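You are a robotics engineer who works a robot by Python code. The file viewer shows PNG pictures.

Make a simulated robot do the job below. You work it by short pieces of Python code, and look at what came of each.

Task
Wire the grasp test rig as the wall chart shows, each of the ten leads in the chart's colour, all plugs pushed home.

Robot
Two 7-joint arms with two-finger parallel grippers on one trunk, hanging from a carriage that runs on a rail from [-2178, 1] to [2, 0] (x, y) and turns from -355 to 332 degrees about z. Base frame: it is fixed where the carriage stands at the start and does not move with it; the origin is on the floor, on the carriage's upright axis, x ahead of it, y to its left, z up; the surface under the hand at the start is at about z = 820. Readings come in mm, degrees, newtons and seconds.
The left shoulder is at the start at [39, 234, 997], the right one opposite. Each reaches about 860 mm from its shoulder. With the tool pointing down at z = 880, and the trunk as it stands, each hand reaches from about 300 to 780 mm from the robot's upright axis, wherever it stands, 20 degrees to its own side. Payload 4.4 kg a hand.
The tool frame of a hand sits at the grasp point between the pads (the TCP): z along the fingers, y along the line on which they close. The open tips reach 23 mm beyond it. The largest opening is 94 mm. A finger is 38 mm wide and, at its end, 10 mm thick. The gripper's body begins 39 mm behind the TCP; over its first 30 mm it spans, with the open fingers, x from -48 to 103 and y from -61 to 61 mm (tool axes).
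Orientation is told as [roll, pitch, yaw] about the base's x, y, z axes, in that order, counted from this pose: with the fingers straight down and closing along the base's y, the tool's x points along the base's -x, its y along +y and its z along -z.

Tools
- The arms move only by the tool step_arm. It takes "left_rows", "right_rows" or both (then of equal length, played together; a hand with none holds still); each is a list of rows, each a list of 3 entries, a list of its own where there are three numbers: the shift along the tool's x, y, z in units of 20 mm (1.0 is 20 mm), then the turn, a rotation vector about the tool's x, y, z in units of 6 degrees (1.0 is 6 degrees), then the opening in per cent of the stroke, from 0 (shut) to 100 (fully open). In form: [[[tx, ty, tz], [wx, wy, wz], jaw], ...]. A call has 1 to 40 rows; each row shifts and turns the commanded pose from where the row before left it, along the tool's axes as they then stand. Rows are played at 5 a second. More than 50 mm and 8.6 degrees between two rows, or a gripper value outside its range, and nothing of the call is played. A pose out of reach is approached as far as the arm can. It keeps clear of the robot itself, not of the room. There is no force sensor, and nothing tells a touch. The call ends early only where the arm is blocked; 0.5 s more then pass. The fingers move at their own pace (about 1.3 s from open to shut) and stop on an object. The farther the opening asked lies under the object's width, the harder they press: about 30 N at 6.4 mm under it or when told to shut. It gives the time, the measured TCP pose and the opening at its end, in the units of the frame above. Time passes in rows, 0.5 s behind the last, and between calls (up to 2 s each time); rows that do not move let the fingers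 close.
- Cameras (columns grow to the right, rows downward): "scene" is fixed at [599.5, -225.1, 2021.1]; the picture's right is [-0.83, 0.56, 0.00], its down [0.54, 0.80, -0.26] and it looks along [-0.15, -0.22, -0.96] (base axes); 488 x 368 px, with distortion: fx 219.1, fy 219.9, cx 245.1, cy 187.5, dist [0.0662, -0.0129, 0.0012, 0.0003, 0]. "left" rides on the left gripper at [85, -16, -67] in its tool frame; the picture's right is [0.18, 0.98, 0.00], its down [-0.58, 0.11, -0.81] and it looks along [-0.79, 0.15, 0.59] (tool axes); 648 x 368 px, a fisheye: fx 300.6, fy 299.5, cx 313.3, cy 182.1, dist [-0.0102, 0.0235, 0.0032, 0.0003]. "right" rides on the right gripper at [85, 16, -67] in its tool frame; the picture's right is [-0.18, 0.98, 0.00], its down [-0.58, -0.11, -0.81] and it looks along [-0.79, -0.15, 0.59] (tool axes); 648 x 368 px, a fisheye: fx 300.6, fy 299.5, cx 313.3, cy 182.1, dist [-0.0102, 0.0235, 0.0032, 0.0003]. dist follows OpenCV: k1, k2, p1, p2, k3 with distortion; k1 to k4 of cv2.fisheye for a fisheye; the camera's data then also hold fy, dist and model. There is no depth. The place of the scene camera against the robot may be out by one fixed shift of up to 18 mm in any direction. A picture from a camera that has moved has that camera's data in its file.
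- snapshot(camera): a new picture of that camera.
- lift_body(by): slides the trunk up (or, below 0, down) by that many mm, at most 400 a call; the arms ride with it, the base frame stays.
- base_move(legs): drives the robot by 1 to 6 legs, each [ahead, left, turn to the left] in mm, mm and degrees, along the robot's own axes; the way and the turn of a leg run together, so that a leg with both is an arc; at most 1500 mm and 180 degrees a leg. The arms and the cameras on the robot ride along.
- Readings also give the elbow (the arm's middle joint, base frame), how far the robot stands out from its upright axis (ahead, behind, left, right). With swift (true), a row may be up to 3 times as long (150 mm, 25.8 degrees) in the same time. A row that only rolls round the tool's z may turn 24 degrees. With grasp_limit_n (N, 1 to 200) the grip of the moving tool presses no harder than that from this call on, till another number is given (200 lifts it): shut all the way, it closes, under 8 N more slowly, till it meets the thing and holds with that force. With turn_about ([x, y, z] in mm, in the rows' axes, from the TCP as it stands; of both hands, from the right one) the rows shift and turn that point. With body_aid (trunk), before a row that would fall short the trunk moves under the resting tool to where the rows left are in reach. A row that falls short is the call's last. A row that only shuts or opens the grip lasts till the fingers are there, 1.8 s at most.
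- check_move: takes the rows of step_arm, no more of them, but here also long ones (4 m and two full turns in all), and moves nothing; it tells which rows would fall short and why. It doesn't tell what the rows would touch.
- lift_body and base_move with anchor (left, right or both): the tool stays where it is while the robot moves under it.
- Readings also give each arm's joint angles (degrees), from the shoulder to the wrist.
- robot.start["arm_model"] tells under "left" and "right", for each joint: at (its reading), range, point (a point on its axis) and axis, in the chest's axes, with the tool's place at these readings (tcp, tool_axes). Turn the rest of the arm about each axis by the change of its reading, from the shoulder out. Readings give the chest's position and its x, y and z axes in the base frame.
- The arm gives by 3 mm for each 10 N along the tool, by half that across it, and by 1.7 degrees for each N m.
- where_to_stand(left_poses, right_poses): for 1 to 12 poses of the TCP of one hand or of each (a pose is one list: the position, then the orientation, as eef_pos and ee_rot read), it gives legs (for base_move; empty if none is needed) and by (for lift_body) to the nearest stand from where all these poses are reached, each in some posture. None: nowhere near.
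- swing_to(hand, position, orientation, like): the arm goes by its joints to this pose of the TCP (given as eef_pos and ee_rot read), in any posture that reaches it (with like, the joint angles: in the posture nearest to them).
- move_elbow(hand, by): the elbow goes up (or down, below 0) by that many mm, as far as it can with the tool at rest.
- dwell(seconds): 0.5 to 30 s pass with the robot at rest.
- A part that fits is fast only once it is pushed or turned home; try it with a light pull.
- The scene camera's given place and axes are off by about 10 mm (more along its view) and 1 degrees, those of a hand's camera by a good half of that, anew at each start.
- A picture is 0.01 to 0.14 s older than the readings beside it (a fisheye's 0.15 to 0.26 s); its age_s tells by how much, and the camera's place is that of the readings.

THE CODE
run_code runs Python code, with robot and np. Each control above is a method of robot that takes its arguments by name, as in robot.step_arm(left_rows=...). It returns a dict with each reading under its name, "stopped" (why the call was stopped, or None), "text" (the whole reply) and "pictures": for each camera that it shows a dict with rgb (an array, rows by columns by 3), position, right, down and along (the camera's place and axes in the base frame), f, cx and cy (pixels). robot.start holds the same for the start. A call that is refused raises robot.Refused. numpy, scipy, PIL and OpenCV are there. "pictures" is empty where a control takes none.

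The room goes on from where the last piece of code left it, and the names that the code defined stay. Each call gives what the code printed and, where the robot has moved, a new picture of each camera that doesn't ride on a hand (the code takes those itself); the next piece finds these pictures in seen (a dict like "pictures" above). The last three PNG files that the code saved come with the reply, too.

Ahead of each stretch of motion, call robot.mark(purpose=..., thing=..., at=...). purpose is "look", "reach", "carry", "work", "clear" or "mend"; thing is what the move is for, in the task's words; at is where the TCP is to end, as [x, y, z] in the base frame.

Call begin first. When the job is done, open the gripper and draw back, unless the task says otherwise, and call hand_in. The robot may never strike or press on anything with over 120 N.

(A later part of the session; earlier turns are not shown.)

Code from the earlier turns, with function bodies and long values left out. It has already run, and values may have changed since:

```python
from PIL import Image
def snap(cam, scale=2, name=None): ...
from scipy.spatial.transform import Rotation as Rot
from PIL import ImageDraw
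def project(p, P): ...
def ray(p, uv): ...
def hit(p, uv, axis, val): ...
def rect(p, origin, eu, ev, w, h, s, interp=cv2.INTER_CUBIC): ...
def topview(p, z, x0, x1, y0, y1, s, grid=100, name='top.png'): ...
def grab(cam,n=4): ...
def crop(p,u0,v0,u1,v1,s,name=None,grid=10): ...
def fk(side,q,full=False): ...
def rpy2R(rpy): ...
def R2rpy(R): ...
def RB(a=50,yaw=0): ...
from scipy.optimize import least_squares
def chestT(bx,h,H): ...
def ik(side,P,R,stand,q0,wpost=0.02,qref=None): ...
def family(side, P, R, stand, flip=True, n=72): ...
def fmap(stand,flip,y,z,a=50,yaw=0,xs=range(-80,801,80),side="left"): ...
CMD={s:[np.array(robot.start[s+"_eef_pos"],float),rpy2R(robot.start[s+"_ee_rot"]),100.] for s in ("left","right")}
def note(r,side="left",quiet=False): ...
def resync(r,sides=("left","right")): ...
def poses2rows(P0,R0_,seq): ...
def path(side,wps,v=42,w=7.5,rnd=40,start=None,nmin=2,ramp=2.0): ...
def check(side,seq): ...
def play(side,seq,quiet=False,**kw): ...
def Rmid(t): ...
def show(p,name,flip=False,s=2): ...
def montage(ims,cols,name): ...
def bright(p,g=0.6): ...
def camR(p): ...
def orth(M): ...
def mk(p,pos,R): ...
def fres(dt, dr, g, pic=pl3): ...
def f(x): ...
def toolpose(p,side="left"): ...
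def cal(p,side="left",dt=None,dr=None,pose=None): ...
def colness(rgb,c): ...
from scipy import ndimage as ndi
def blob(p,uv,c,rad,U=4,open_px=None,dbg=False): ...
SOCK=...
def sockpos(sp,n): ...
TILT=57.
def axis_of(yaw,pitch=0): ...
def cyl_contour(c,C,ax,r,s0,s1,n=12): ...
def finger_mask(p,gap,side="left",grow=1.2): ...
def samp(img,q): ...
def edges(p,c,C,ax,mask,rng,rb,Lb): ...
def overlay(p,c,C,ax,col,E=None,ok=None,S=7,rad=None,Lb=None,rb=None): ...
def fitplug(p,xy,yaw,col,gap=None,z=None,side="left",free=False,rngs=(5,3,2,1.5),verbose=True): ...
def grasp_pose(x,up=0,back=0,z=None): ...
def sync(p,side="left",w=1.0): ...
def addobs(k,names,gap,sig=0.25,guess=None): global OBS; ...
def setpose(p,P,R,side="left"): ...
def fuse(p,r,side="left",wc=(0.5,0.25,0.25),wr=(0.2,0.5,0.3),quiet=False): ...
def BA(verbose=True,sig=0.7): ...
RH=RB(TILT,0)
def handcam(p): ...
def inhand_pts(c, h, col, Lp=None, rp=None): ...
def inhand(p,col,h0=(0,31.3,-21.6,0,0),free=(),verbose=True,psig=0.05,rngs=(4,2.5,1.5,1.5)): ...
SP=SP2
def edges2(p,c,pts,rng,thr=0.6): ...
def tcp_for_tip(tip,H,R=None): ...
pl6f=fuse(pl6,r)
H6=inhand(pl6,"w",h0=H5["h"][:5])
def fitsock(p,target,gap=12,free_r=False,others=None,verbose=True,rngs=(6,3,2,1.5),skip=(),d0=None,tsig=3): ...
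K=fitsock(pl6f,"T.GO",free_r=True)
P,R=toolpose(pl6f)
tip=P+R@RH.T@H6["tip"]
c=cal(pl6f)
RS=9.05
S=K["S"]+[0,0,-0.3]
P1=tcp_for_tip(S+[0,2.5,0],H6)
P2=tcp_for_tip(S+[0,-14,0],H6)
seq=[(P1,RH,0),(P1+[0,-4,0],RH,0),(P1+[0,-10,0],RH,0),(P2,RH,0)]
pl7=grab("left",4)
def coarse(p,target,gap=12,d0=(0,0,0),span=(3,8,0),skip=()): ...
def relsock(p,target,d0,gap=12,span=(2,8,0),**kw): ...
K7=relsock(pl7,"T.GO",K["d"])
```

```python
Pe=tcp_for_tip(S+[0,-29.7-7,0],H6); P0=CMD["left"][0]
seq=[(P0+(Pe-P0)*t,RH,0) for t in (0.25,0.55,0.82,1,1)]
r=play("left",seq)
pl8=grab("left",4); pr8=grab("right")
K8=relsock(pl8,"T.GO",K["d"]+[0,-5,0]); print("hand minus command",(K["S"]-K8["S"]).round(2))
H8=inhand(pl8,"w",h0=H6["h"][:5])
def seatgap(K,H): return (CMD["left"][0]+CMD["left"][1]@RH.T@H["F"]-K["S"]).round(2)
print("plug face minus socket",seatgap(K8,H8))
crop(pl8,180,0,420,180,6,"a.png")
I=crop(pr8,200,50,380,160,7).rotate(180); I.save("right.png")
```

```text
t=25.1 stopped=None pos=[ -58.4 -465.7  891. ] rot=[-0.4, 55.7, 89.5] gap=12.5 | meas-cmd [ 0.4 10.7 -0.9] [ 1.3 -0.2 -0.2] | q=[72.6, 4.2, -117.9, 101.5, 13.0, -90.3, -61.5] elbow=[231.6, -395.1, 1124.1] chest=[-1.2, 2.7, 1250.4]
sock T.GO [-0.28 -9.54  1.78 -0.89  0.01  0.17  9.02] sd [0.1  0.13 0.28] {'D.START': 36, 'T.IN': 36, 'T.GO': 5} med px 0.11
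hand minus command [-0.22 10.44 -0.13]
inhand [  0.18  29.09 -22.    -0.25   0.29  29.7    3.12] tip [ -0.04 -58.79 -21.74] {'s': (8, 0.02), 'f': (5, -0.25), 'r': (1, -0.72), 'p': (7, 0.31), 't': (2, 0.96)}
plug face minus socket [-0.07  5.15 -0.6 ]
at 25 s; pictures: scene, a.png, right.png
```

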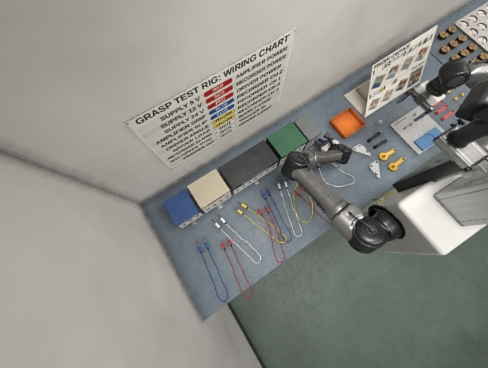

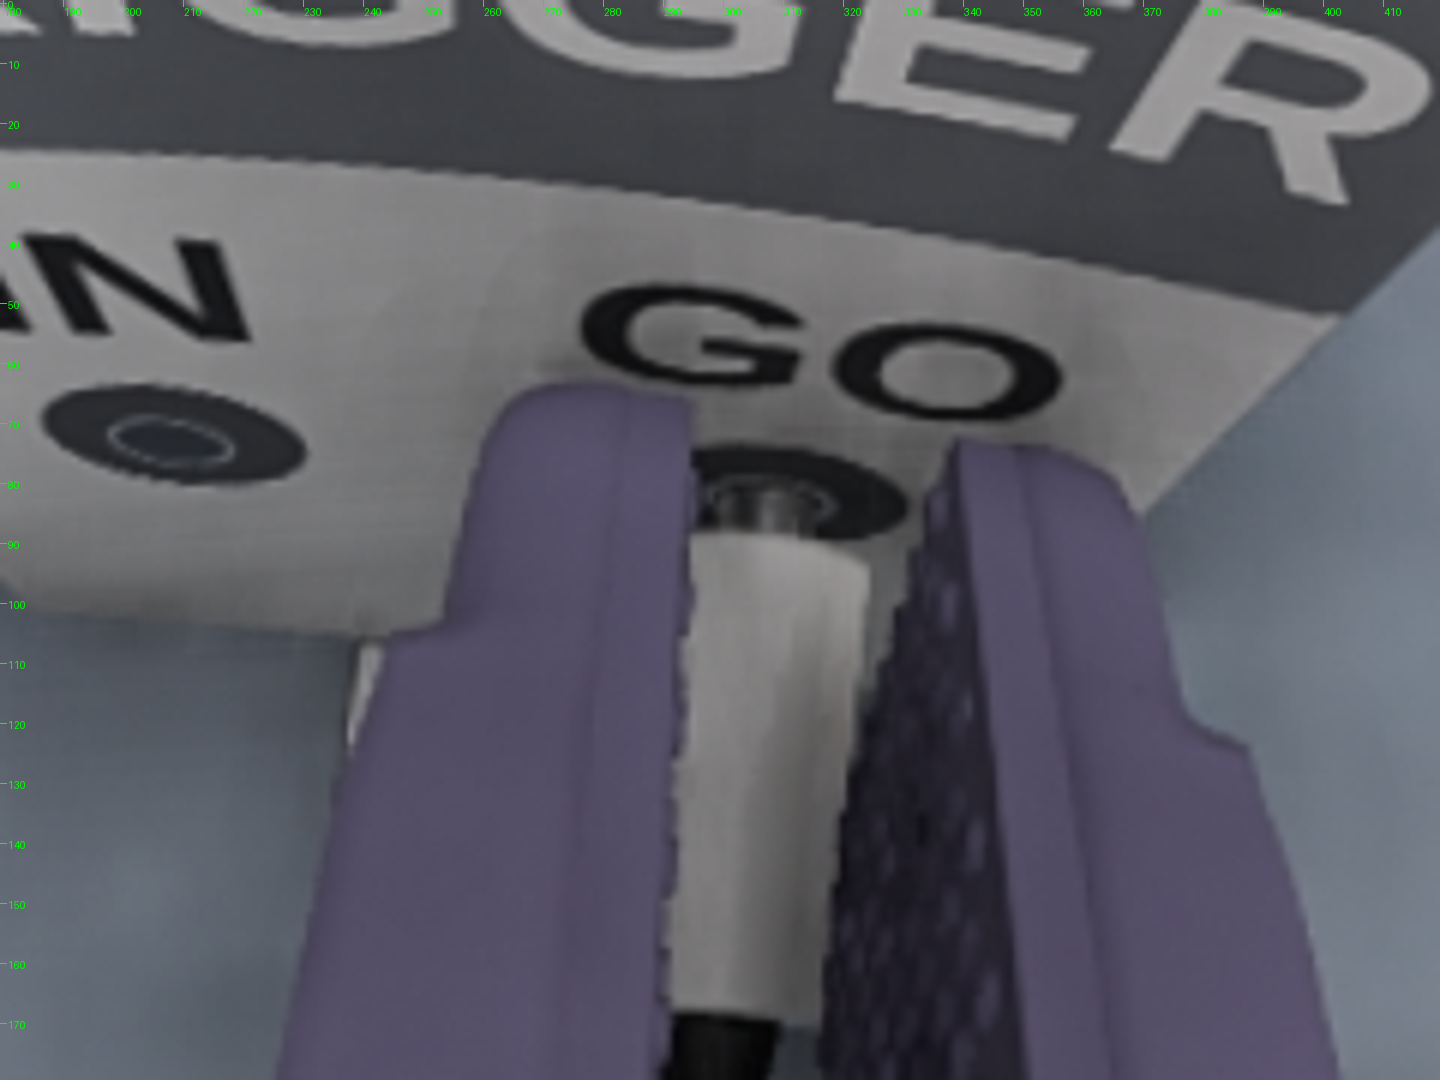

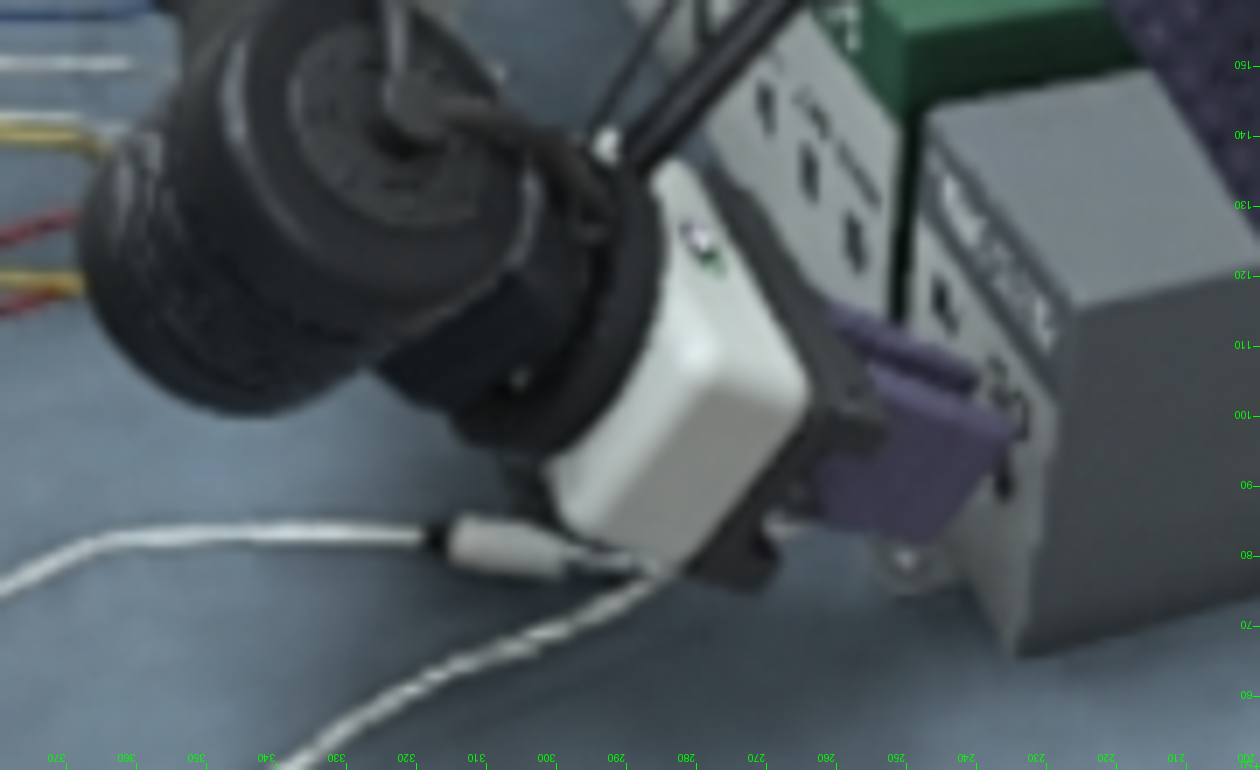

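```python
P0=CMD["left"][0].copy()
seq=[(P0+[0,0,-1.2],RB(TILT+0.6),0),(P0+[0,0,-2.4],RB(TILT+1.2),0),(P0+[0,0,-2.4],RB(TILT+1.2),0)]
r=play("left",seq)
def relsock(p,target,d0,gap=12,span=(2,8,0),r=None,**kw):
    Rm=toolpose(p)[1]
    if r is not None:
        Rr=rpy2R(r["left_ee_rot"]); Rm=Rot.from_matrix([Rm,Rr]).mean().as_matrix()
    q=setpose(p,CMD["left"][0],Rm); d=coarse(q,target,gap,d0,span,kw.get("skip",()))
    K=fitsock(q,target,gap,d0=d,tsig=8,rngs=(3,2,1.5),**kw); K["R"]=Rm; return K
def seatgap(K,H): return (CMD["left"][0]+K["R"]@RH.T@H["F"]-K["S"]).round(2)
pl9=grab("left",4)
K9=relsock(pl9,"T.GO",K["d"]+[0,-8,0],r=r); print("hand minus command",(K["S"]-K9["S"]).round(2))
H9=inhand(pl9,"w",h0=H8["h"][:5])
print("plug face minus socket",seatgap(K9,H9))
montage([crop(pl8,240,40,380,180,6),crop(pl9,240,40,380,180,6)],2,"a.png")
```

```text
t=25.9 stopped=None pos=[ -58.3 -467.7  890.8] rot=[-0.5, 57.2, 89.4] gap=12.6 | meas-cmd [0.5 8.7 1.3] [ 1.  -0.3 -0.2] | q=[72.4, 4.0, -118.5, 101.2, 11.5, -90.9, -60.9] elbow=[227.2, -394.8, 1122.7] chest=[-2.6, 1.4, 1250.7]
sock T.GO [-0.38 -7.69 -0.08 -0.11 -0.04 -0.04  9.02] sd [0.1  0.13 0.29] {'D.START': 36, 'T.IN': 36, 'T.GO': 1} med px 0.1
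hand minus command [-0.11  8.6   1.73]
inhand [  0.55  28.99 -22.    -2.16   0.31  29.7    3.65] tip [ -1.4  -58.66 -21.72] {'s': (8, 0.09), 'f': (6, -0.61), 'r': (6, -0.64), 'p': (7, -0.16)}
plug face minus socket [-0.33  3.32 -1.01]
at 26 s; pictures: scene, a.png
```

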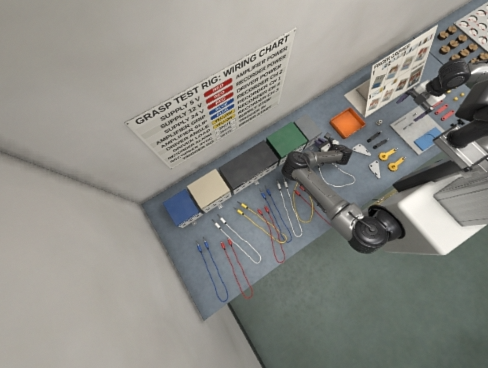

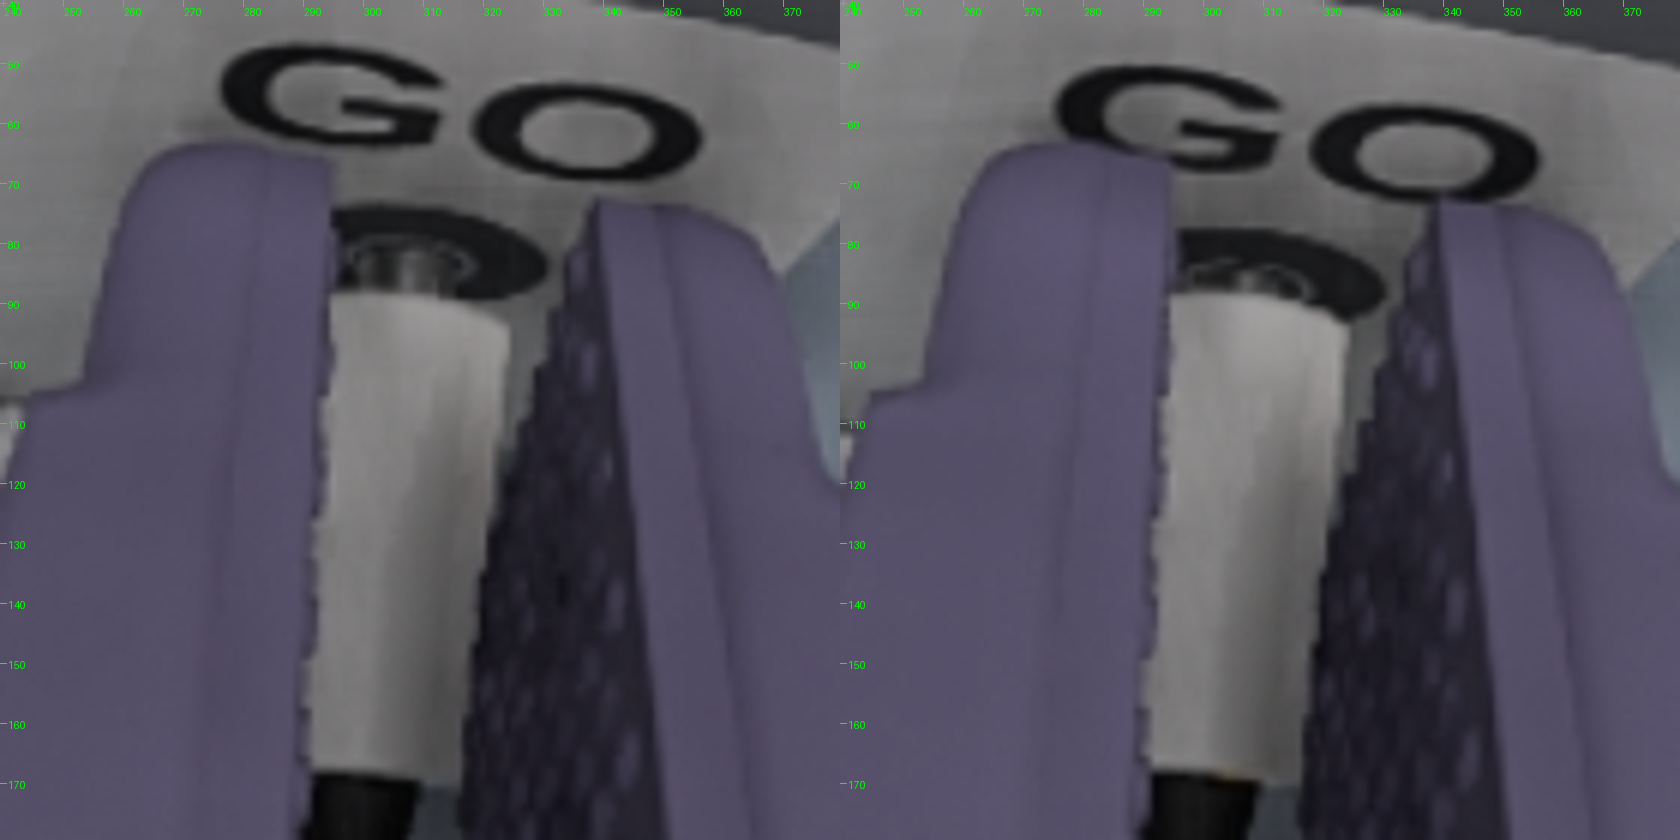

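```python
P0=CMD["left"][0].copy()
seq=[(P0+[0,-2.2,-0.3],RB(TILT+1.2),0),(P0+[0,-4.5,-0.5],RB(TILT+1.2),0),(P0+[0,-4.5,-0.5],RB(TILT+1.2),0)]
r=play("left",seq)
pl10=grab("left",4)
K10=relsock(pl10,"T.GO",K["d"]+[0,-8,0],r=r); print("hand minus command",(K["S"]-K10["S"]).round(2))
H10=inhand(pl10,"w",h0=H8["h"][:5])
print("plug face minus socket",seatgap(K10,H10))
montage([crop(pl9,240,40,380,180,6),crop(pl10,240,40,380,180,6)],2,"a.png")
```

```text
t=26.6 stopped=None pos=[ -58.3 -468.   890.5] rot=[-0.6, 57.2, 89.4] gap=12.6 | meas-cmd [ 0.5 12.9  1.5] [ 1.  -0.3 -0.1] | q=[72.4, 4.0, -118.4, 100.9, 11.6, -90.6, -61.1] elbow=[228.2, -398.6, 1124.1] chest=[-0.6, 2.9, 1250.5]
sock T.GO [ -0.32 -11.95  -0.32  -0.    -0.03   0.01   9.03] sd [0.1  0.12 0.27] {'D.START': 36, 'T.IN': 36, 'T.GO': 1} med px 0.08
hand minus command [-0.17 12.85  1.97]
inhand [  0.78  28.99 -22.    -2.99   0.31  29.7    3.16] tip [ -1.92 -58.62 -21.72] {'s': (8, 0.22), 'f': (6, -0.58), 'r': (6, -0.35), 'p': (7, 0.05)}
plug face minus socket [-0.43  3.14 -1.32]
at 27 s; pictures: scene, a.png
```

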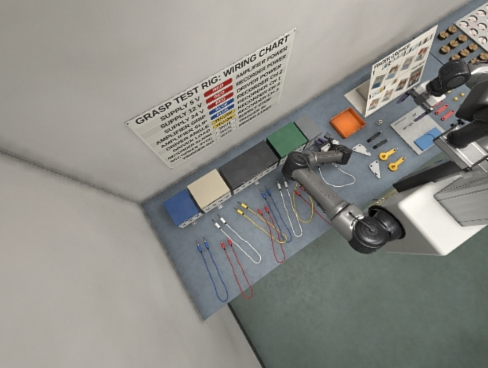

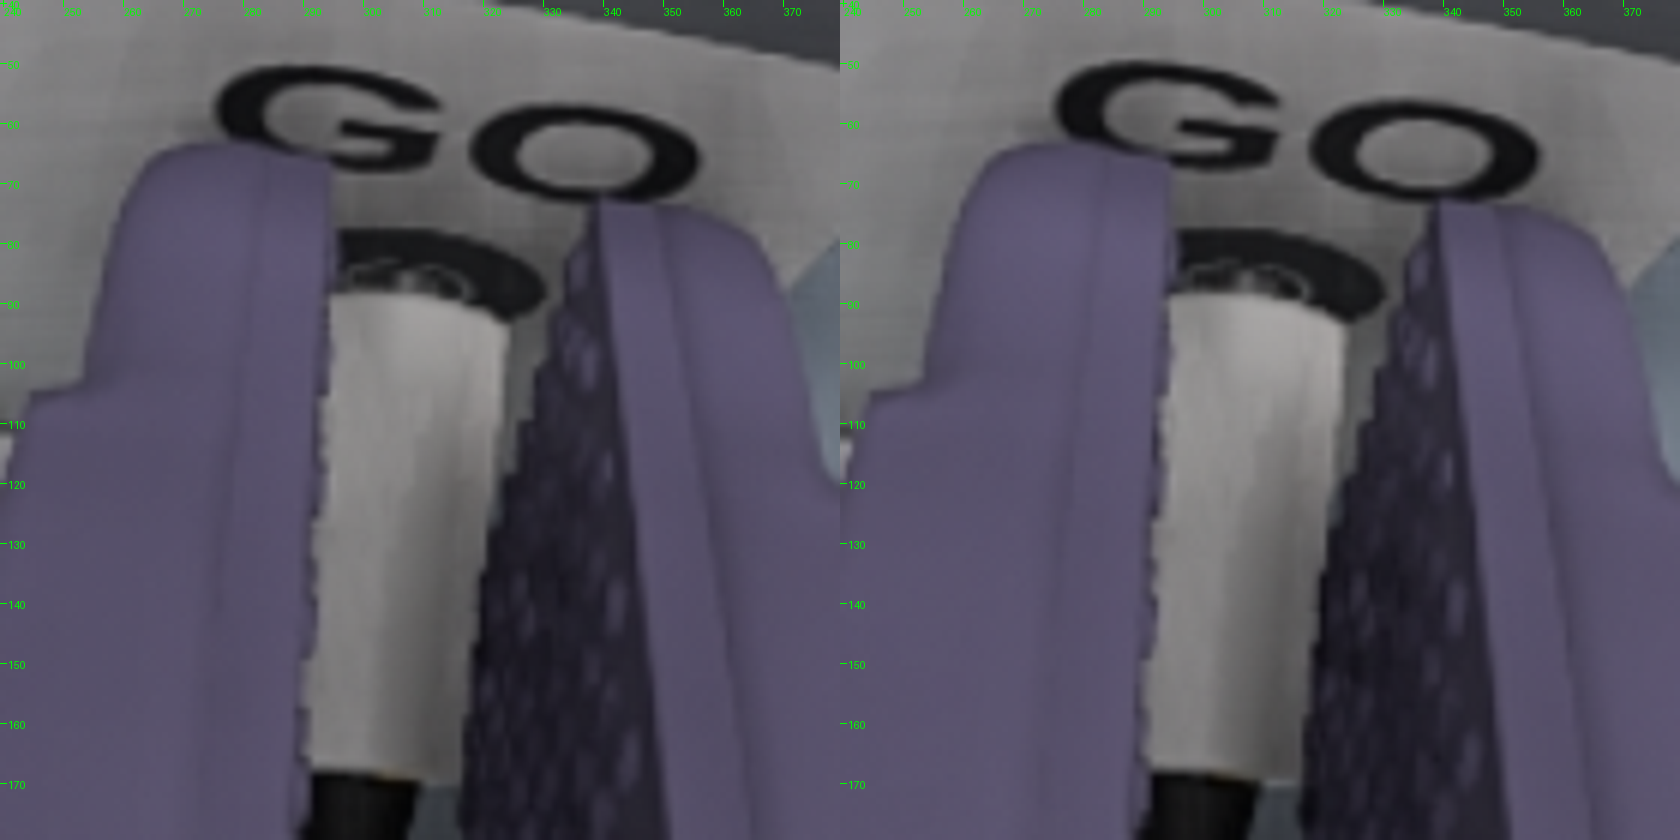

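```python
Pa=CMD["left"][0]+(K["S"]-K10["S"]); print(Pa)
P0=CMD["left"][0].copy()
robot.mark(purpose="mend",thing="white lead plug in TRIGGER GO: grip further back",at=[float(v) for v in Pa+[0,5.5,0]])
seq=[((P0+Pa)/2,RB(TILT+.6),0),(Pa,RH,0),(Pa,RH,21),(Pa+[0,2.5,0],RH,21),(Pa+[0,5.5,0.3],RH,21)]
r=play("left",seq)
pl11=grab("left",4); pr11=grab("right")
K11=relsock(pl11,"T.GO",K["d"],r=r,gap=20); print("hand minus command",(K["S"]-K11["S"]).round(2))
H11=inhand(pl11,"w",h0=(0,34.5,-22,0,0))
print("plug face minus socket",seatgap(K11,H11))
montage([crop(pl10,240,40,380,180,6),crop(pl11,240,40,380,180,6)],2,"a.png")
I=crop(pr11,200,50,380,160,7).rotate(180); I.save("right.png")
```

```text
[ -58.98295862 -468.07785474  890.96124692]
t=28.4 stopped=None pos=[ -59.  -464.3  890.4] rot=[-0.2, 56.9, 89.7] gap=19.6 | meas-cmd [-0.  -1.7 -0.9] [ 0.1 -0.1 -0.1] | q=[72.0, 4.1, -118.3, 102.2, 11.5, -91.7, -60.8] elbow=[228.2, -395.2, 1123.0] chest=[-2.5, -0.0, 1251.0]
sock T.GO [-0.79  2.37  1.65 -0.03 -0.03 -0.08  9.03] sd [0.08 0.12 0.25] {'D.START': 36, 'T.IN': 36, 'T.GO': 8} med px 0.08
hand minus command [ 0.3  -1.46  0.  ]
inhand [  0.57  33.51 -22.    -2.24   0.02  29.7    3.16] tip [ -1.63 -63.17 -21.97] {'s': (8, 0.08), 'f': (6, -0.53), 'r': (4, -1.11), 'p': (5, -0.11)}
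plug face minus socket [-0.33  2.72 -1.23]
at 28 s; pictures: scene, a.png, right.png
```

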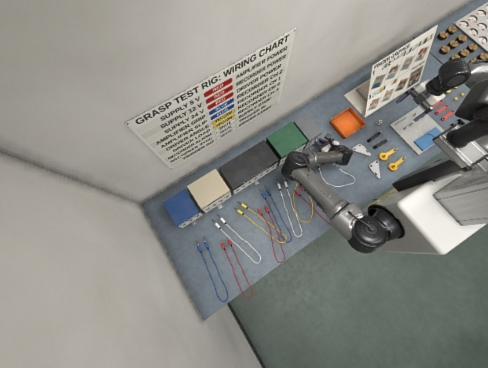

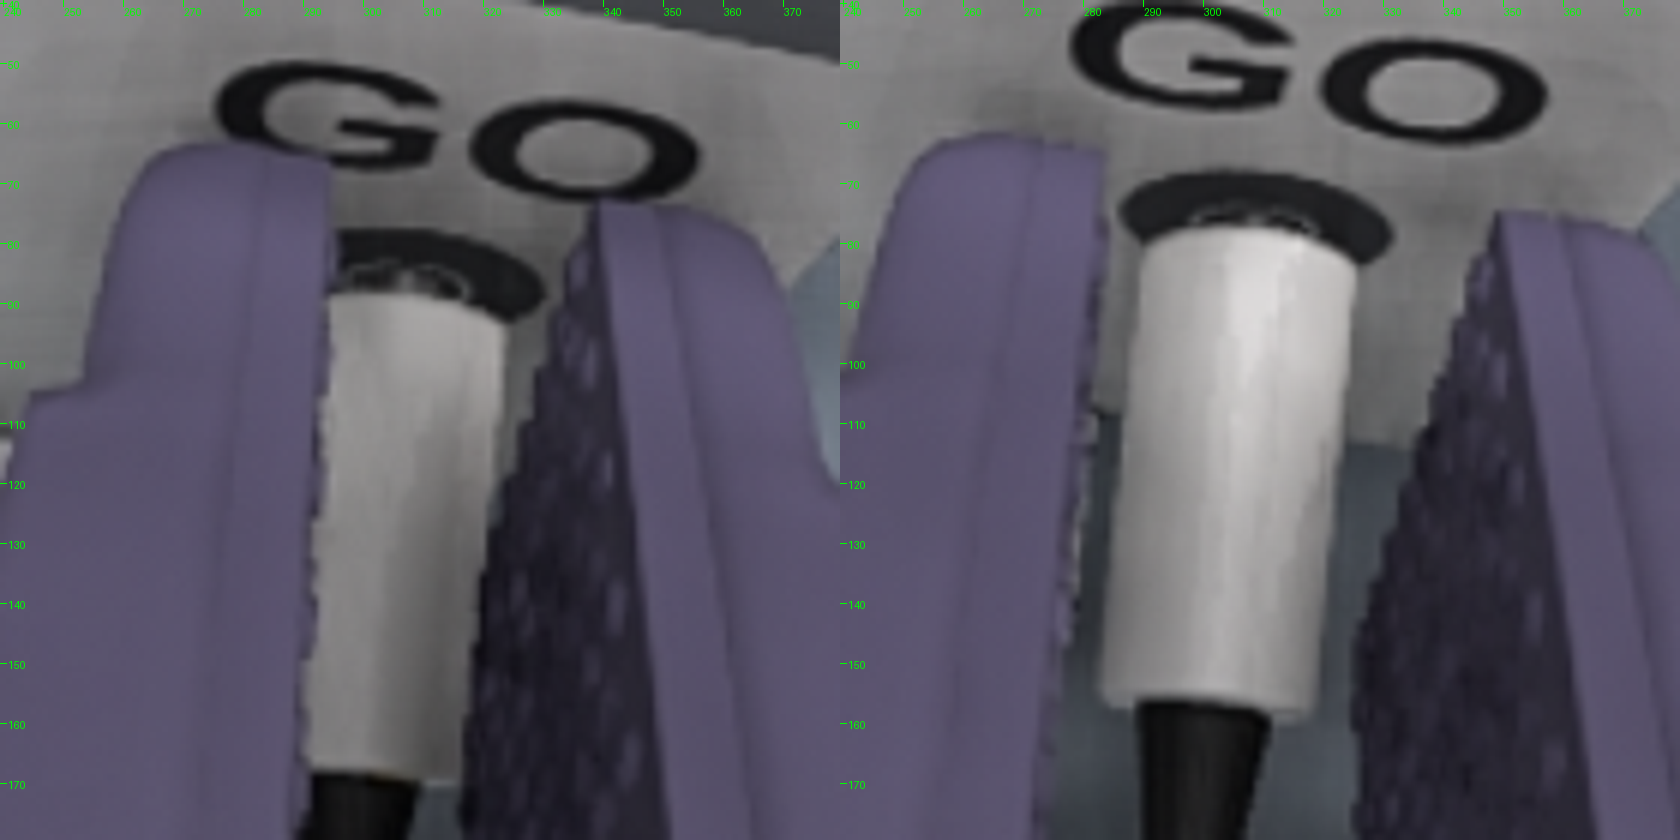

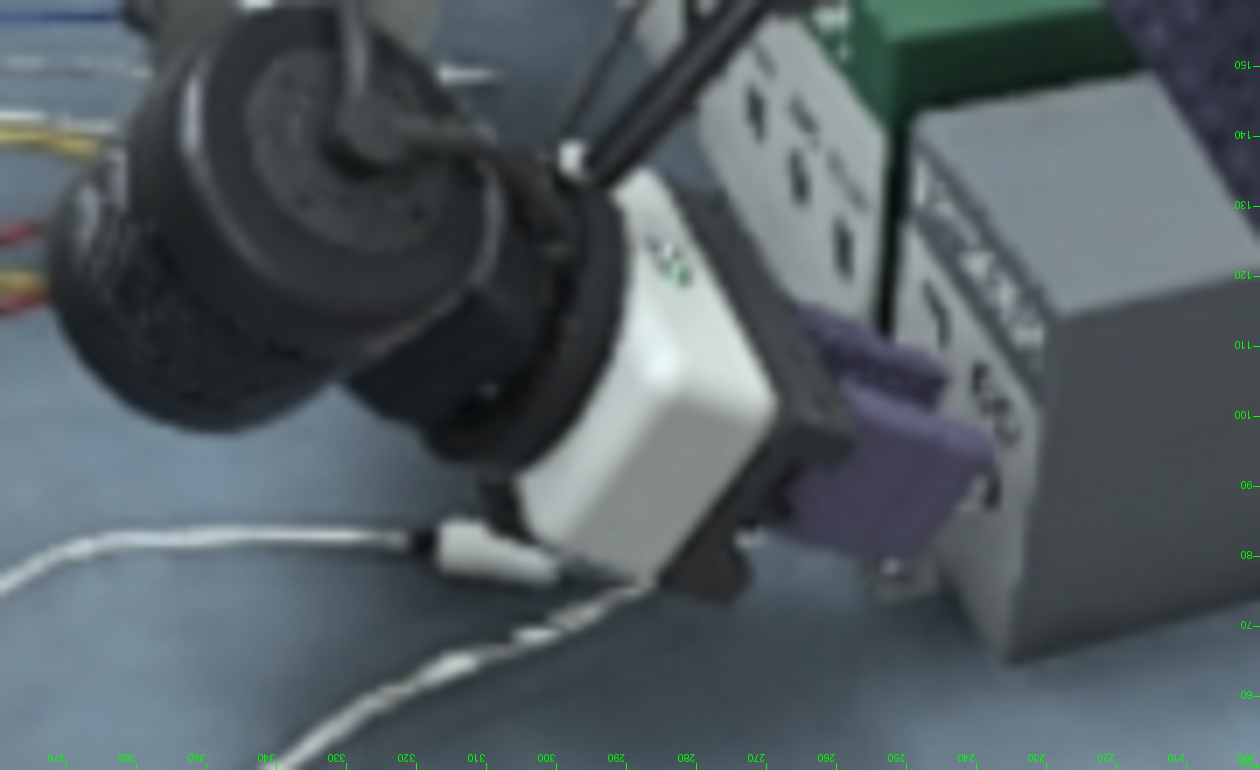

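```python
P0=CMD["left"][0].copy()
robot.mark(purpose="work",thing="white lead plug home in TRIGGER GO",at=[float(v) for v in P0+[0,-4.5,0]])
seq=[(P0,RH,0),(P0+[0,-4,-0.3],RB(TILT+.3),0),(P0+[0,-8.5,-1.2],RB(TILT+.7),0),(P0+[0,-13,-2],RB(TILT+1.1),0),(P0+[0,-13,-2],RB(TILT+1.1),0)]
r=play("left",seq)
pl12=grab("left",4)
K12=relsock(pl12,"T.GO",K["d"]+[0,-6,0],r=r); print("hand minus command",(K["S"]-K12["S"]).round(2))
H12=inhand(pl12,"w",h0=(0,33,-21.2,0,0))
print("plug face minus socket",seatgap(K12,H12))
montage([crop(pl11,240,40,380,180,6),crop(pl12,240,40,380,180,6)],2,"a.png")
```

```text
t=30.1 stopped=None pos=[ -59.2 -464.   889.9] rot=[-0.5, 57.1, 89.4] gap=12.1 | meas-cmd [-0.2 11.6  0.6] [ 1.  -0.3 -0.2] | q=[72.0, 4.0, -118.3, 101.5, 11.4, -91.3, -61.0] elbow=[228.0, -395.9, 1121.7] chest=[0.1, 3.6, 1250.5]
sock T.GO [ -0.48 -10.94   0.48  -0.02  -0.05  -0.1    9.03] sd [0.1  0.15 0.29] {'D.START': 36, 'T.IN': 36, 'T.GO': 0} med px 0.07
hand minus command [-0.01 11.85  1.17]
inhand [  0.7   33.23 -21.2   -1.93   0.02  29.7    3.15] tip [ -1.19 -62.9  -21.18] {'s': (8, 0.19), 'f': (4, -1.2), 'r': (6, -0.25), 'p': (4, -0.01)}
plug face minus socket [-0.3   3.24 -1.17]
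at 30 s; pictures: scene, a.png
```

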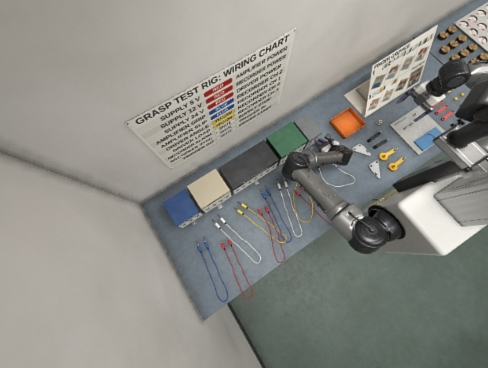

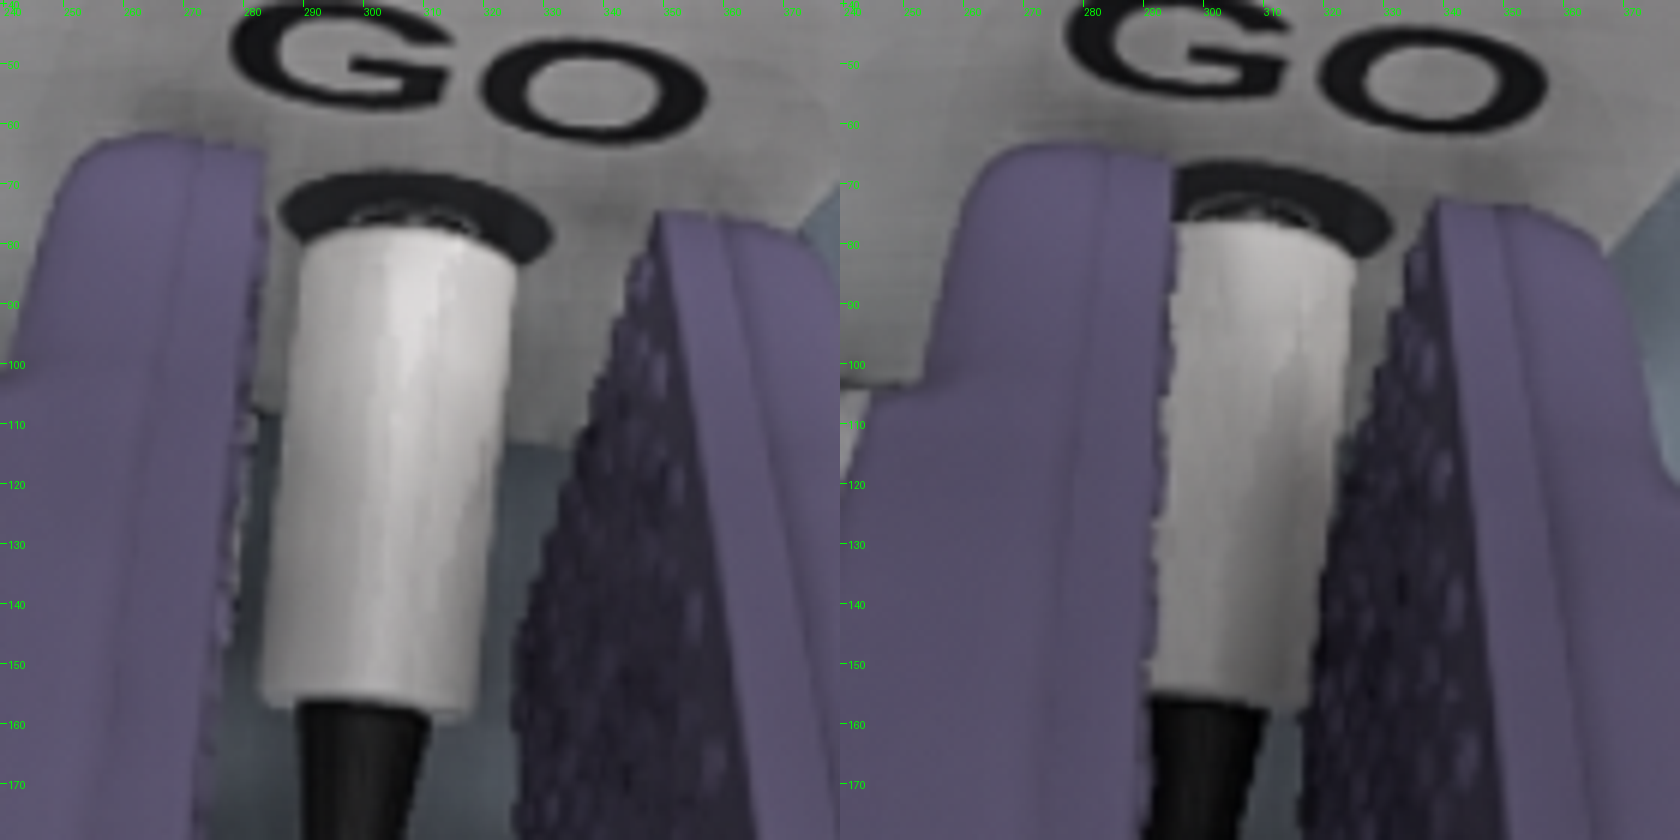

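```python
P0=CMD["left"][0].copy()
seq=[(P0+[0,-3,-0.3],RB(TILT+1.3),0),(P0+[0,-6,-0.6],RB(TILT+1.5),0),(P0+[0,-6,-0.6],RB(TILT+1.5),0)]
r=play("left",seq)
pl13=grab("left",4)
K13=relsock(pl13,"T.GO",K["d"]+[0,-12,0],r=r); print("hand minus command",(K["S"]-K13["S"]).round(2))
H13=inhand(pl13,"w",h0=(0,33,-20.5,0,0))
print("plug face minus socket",seatgap(K13,H13))
montage([crop(pl12,240,40,380,180,6),crop(pl13,240,40,380,180,6)],2,"a.png")
```

```text
t=30.9 stopped=None pos=[ -57.6 -466.7  888.6] rot=[0.0, 57.3, 89.9] gap=12.5 | meas-cmd [ 1.4 14.9 -0.1] [ 1.2 -0.  -0.1] | q=[72.0, 4.0, -118.3, 100.8, 11.0, -90.6, -60.9] elbow=[230.3, -394.1, 1116.0] chest=[0.2, 4.1, 1250.5]
sock T.GO [ -0.57 -14.84   0.53  -0.12   0.04   0.07   9.03] sd [0.1  0.14 0.28] {'D.START': 36, 'T.IN': 36, 'T.GO': 0} med px 0.09
hand minus command [ 0.07 15.75  1.12]
inhand [  0.34  31.12 -20.5   -1.89   0.02  29.7    3.16] tip [ -1.43 -60.79 -20.48] {'s': (7, 0.53), 'f': (5, -1.02), 'r': (6, -0.3), 'p': (3, 0.02)}
plug face minus socket [-0.58  3.18 -1.  ]
at 31 s; pictures: scene, a.png
```

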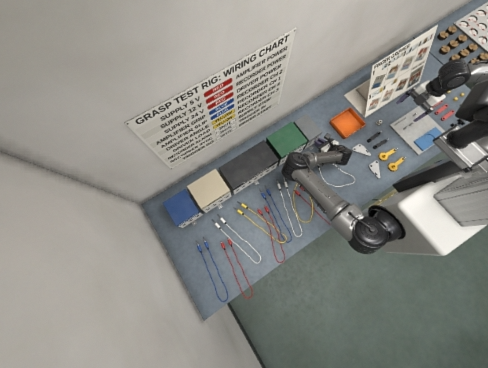

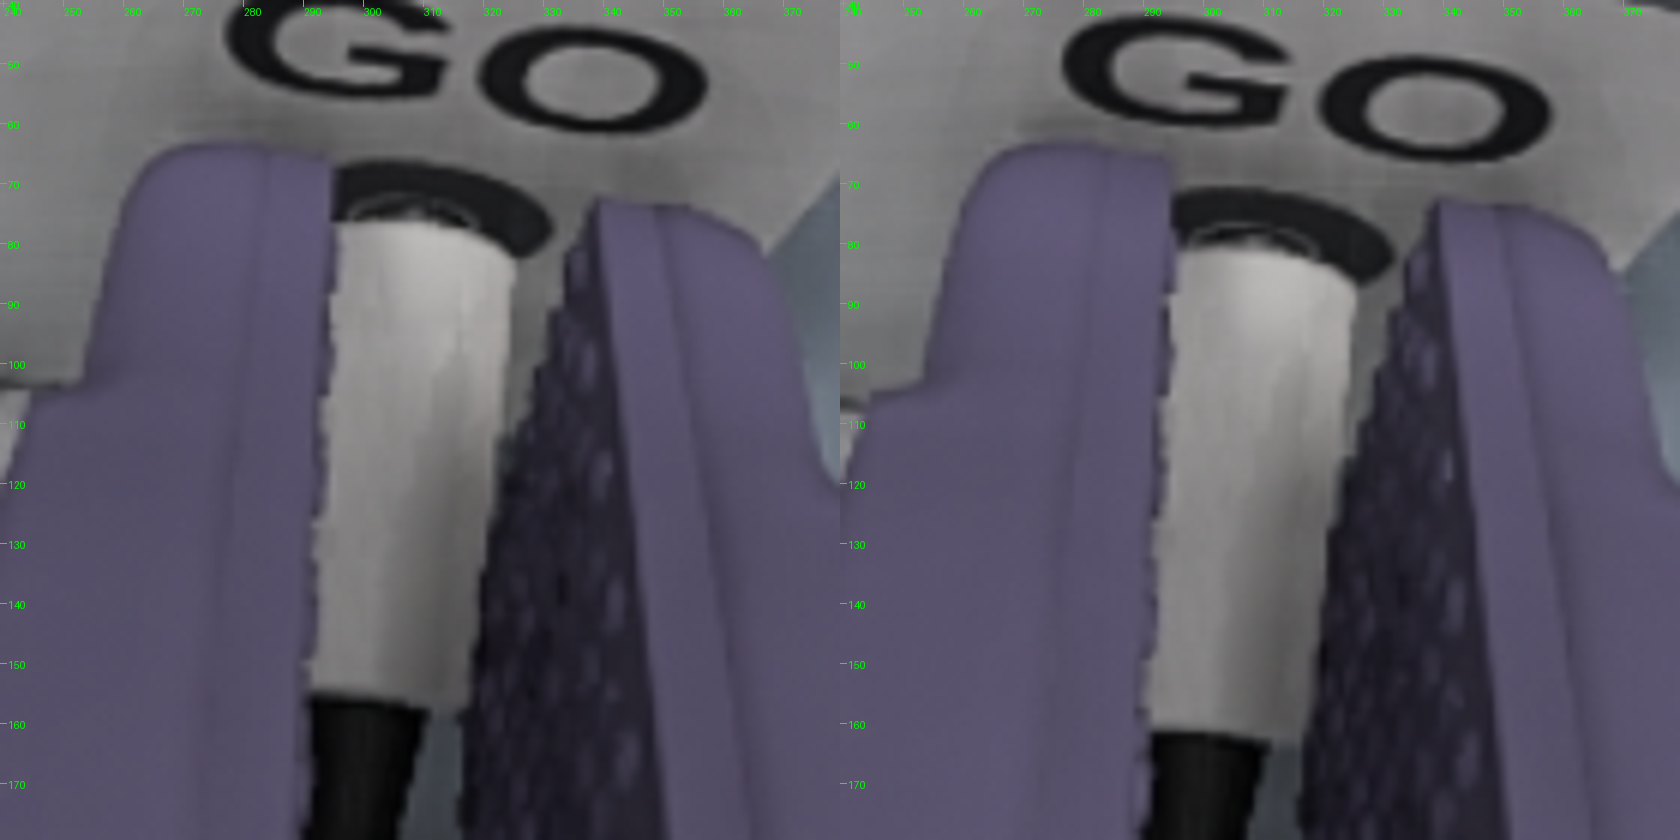

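```python
P0=CMD["left"][0].copy(); Pa=P0+(K["S"]-K13["S"]); print(Pa)
Pp=Pa+[0,8,0.8]
robot.mark(purpose="work",thing="light pull on the plug in TRIGGER GO",at=[float(v) for v in Pa])
seq=[((P0+Pa)/2,RB(TILT+.7),0),(Pa,RH,0),((Pa+Pp)/2,RB(TILT-.3),0),(Pp,RB(TILT-.5),0),(Pp,RB(TILT-.5),0)]
r=play("left",seq)
pl14=grab("left",4)
K14=relsock(pl14,"T.GO",K["d"]+[0,4,0],r=r); print("hand minus command",(K["S"]-K14["S"]).round(2))
H14=inhand(pl14,"w",h0=(0,31.2,-20.5,0,0))
print("plug face minus socket",seatgap(K14,H14))
montage([crop(pl13,240,40,380,180,6),crop(pl14,240,40,380,180,6)],2,"a.png")
```

```text
[ -58.9101093  -465.82655793  889.77824267]
t=32.0 stopped=None pos=[ -57.9 -464.   889.9] rot=[0.2, 57.1, 90.1] gap=12.6 | meas-cmd [ 1.  -6.2 -0.7] [-0.6  0.1 -0.1] | q=[71.6, 4.3, -118.1, 102.3, 11.1, -91.8, -60.8] elbow=[233.9, -395.8, 1119.4] chest=[-0.9, -0.8, 1250.2]
sock T.GO [-0.76  8.5   1.11  0.02  0.   -0.01  9.05] sd [0.09 0.12 0.25] {'D.START': 36, 'T.IN': 36, 'T.GO': 1} med px 0.08
hand minus command [ 0.26 -7.59  0.53]
inhand [  0.22  30.48 -20.5   -1.18   0.01  29.7    3.1 ] tip [ -0.87 -60.17 -20.49] {'s': (8, 0.05), 'f': (6, -0.23), 'r': (6, -0.28), 'p': (6, 0.33)}
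plug face minus socket [-0.12  4.32  0.15]
at 32 s; pictures: scene, a.png
```

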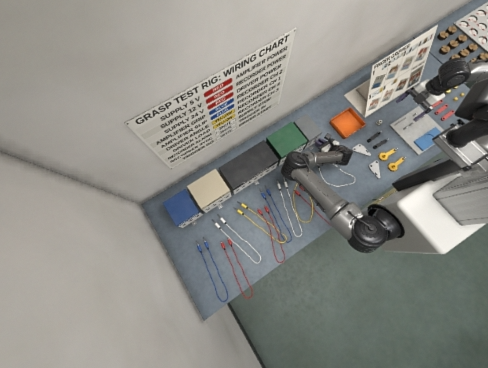

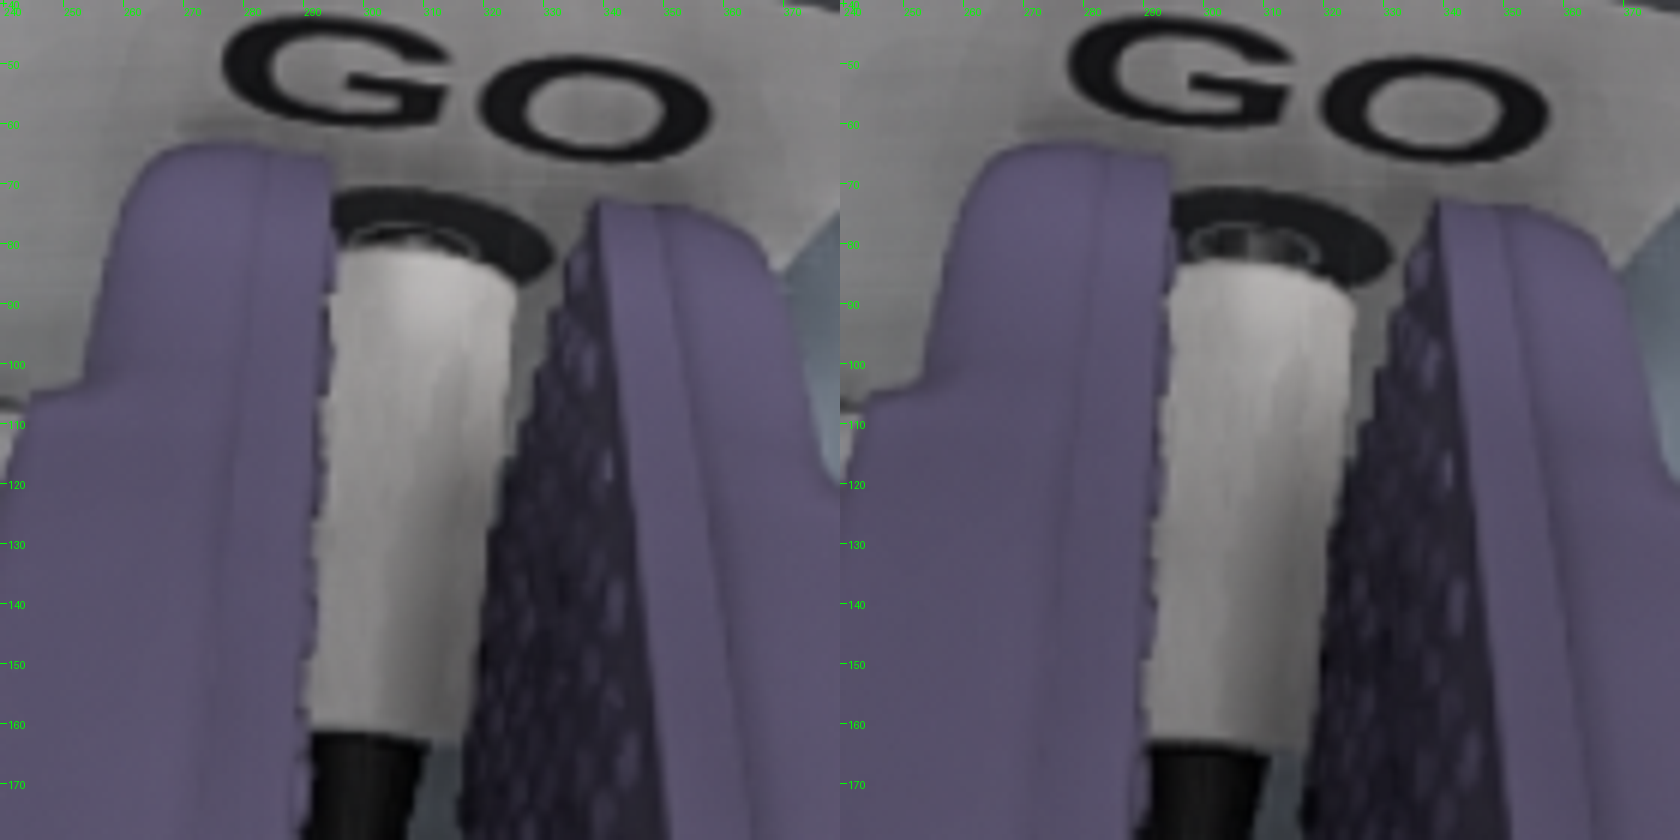

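```python
P0=CMD["left"][0].copy(); Pa=P0+(K["S"]-K14["S"])+[0,-1.2,0]; print(Pa)
seq=[((P0+Pa)/2,RB(TILT-.2),0),(Pa,RH,0),(Pa,RH,0)]
r=play("left",seq)
pl15=grab("left",4)
K15=relsock(pl15,"T.GO",K["d"]+[0,0,0],r=r); print("hand minus command",(K["S"]-K15["S"]).round(2))
H15=inhand(pl15,"w",h0=(0,30.5,-20.5,0,0))
print("plug face minus socket",seatgap(K15,H15))
montage([crop(q,280,55,345,110,9) for q in (pl8,pl9,pl11,pl13,pl14,pl15)],3,"a.png")
```

```text
[ -58.64522745 -466.61858029  891.11284922]
t=32.7 stopped=None pos=[ -57.9 -464.   889.9] rot=[0.1, 56.9, 90.0] gap=12.6 | meas-cmd [ 0.7  2.6 -1.2] [ 0.1  0.1 -0.1] | q=[71.7, 4.3, -118.0, 102.0, 11.2, -91.5, -61.0] elbow=[231.0, -395.8, 1121.4] chest=[-1.5, 1.0, 1250.7]
sock T.GO [-0.51 -1.76  1.65 -0.   -0.03 -0.08  9.04] sd [0.09 0.13 0.27] {'D.START': 36, 'T.IN': 36, 'T.GO': 1} med px 0.07
hand minus command [ 0.01  2.66 -0.  ]
inhand [ -0.45  30.41 -20.5    1.39  -0.03  29.7    2.95] tip [  0.83 -60.1  -20.53] {'s': (8, -0.03), 'f': (5, -0.28), 'r': (6, 0.07), 'p': (7, 0.26), 't': (5, 0.36)}
plug face minus socket [0.26 5.91 0.06]
at 33 s; pictures: scene, a.png
```

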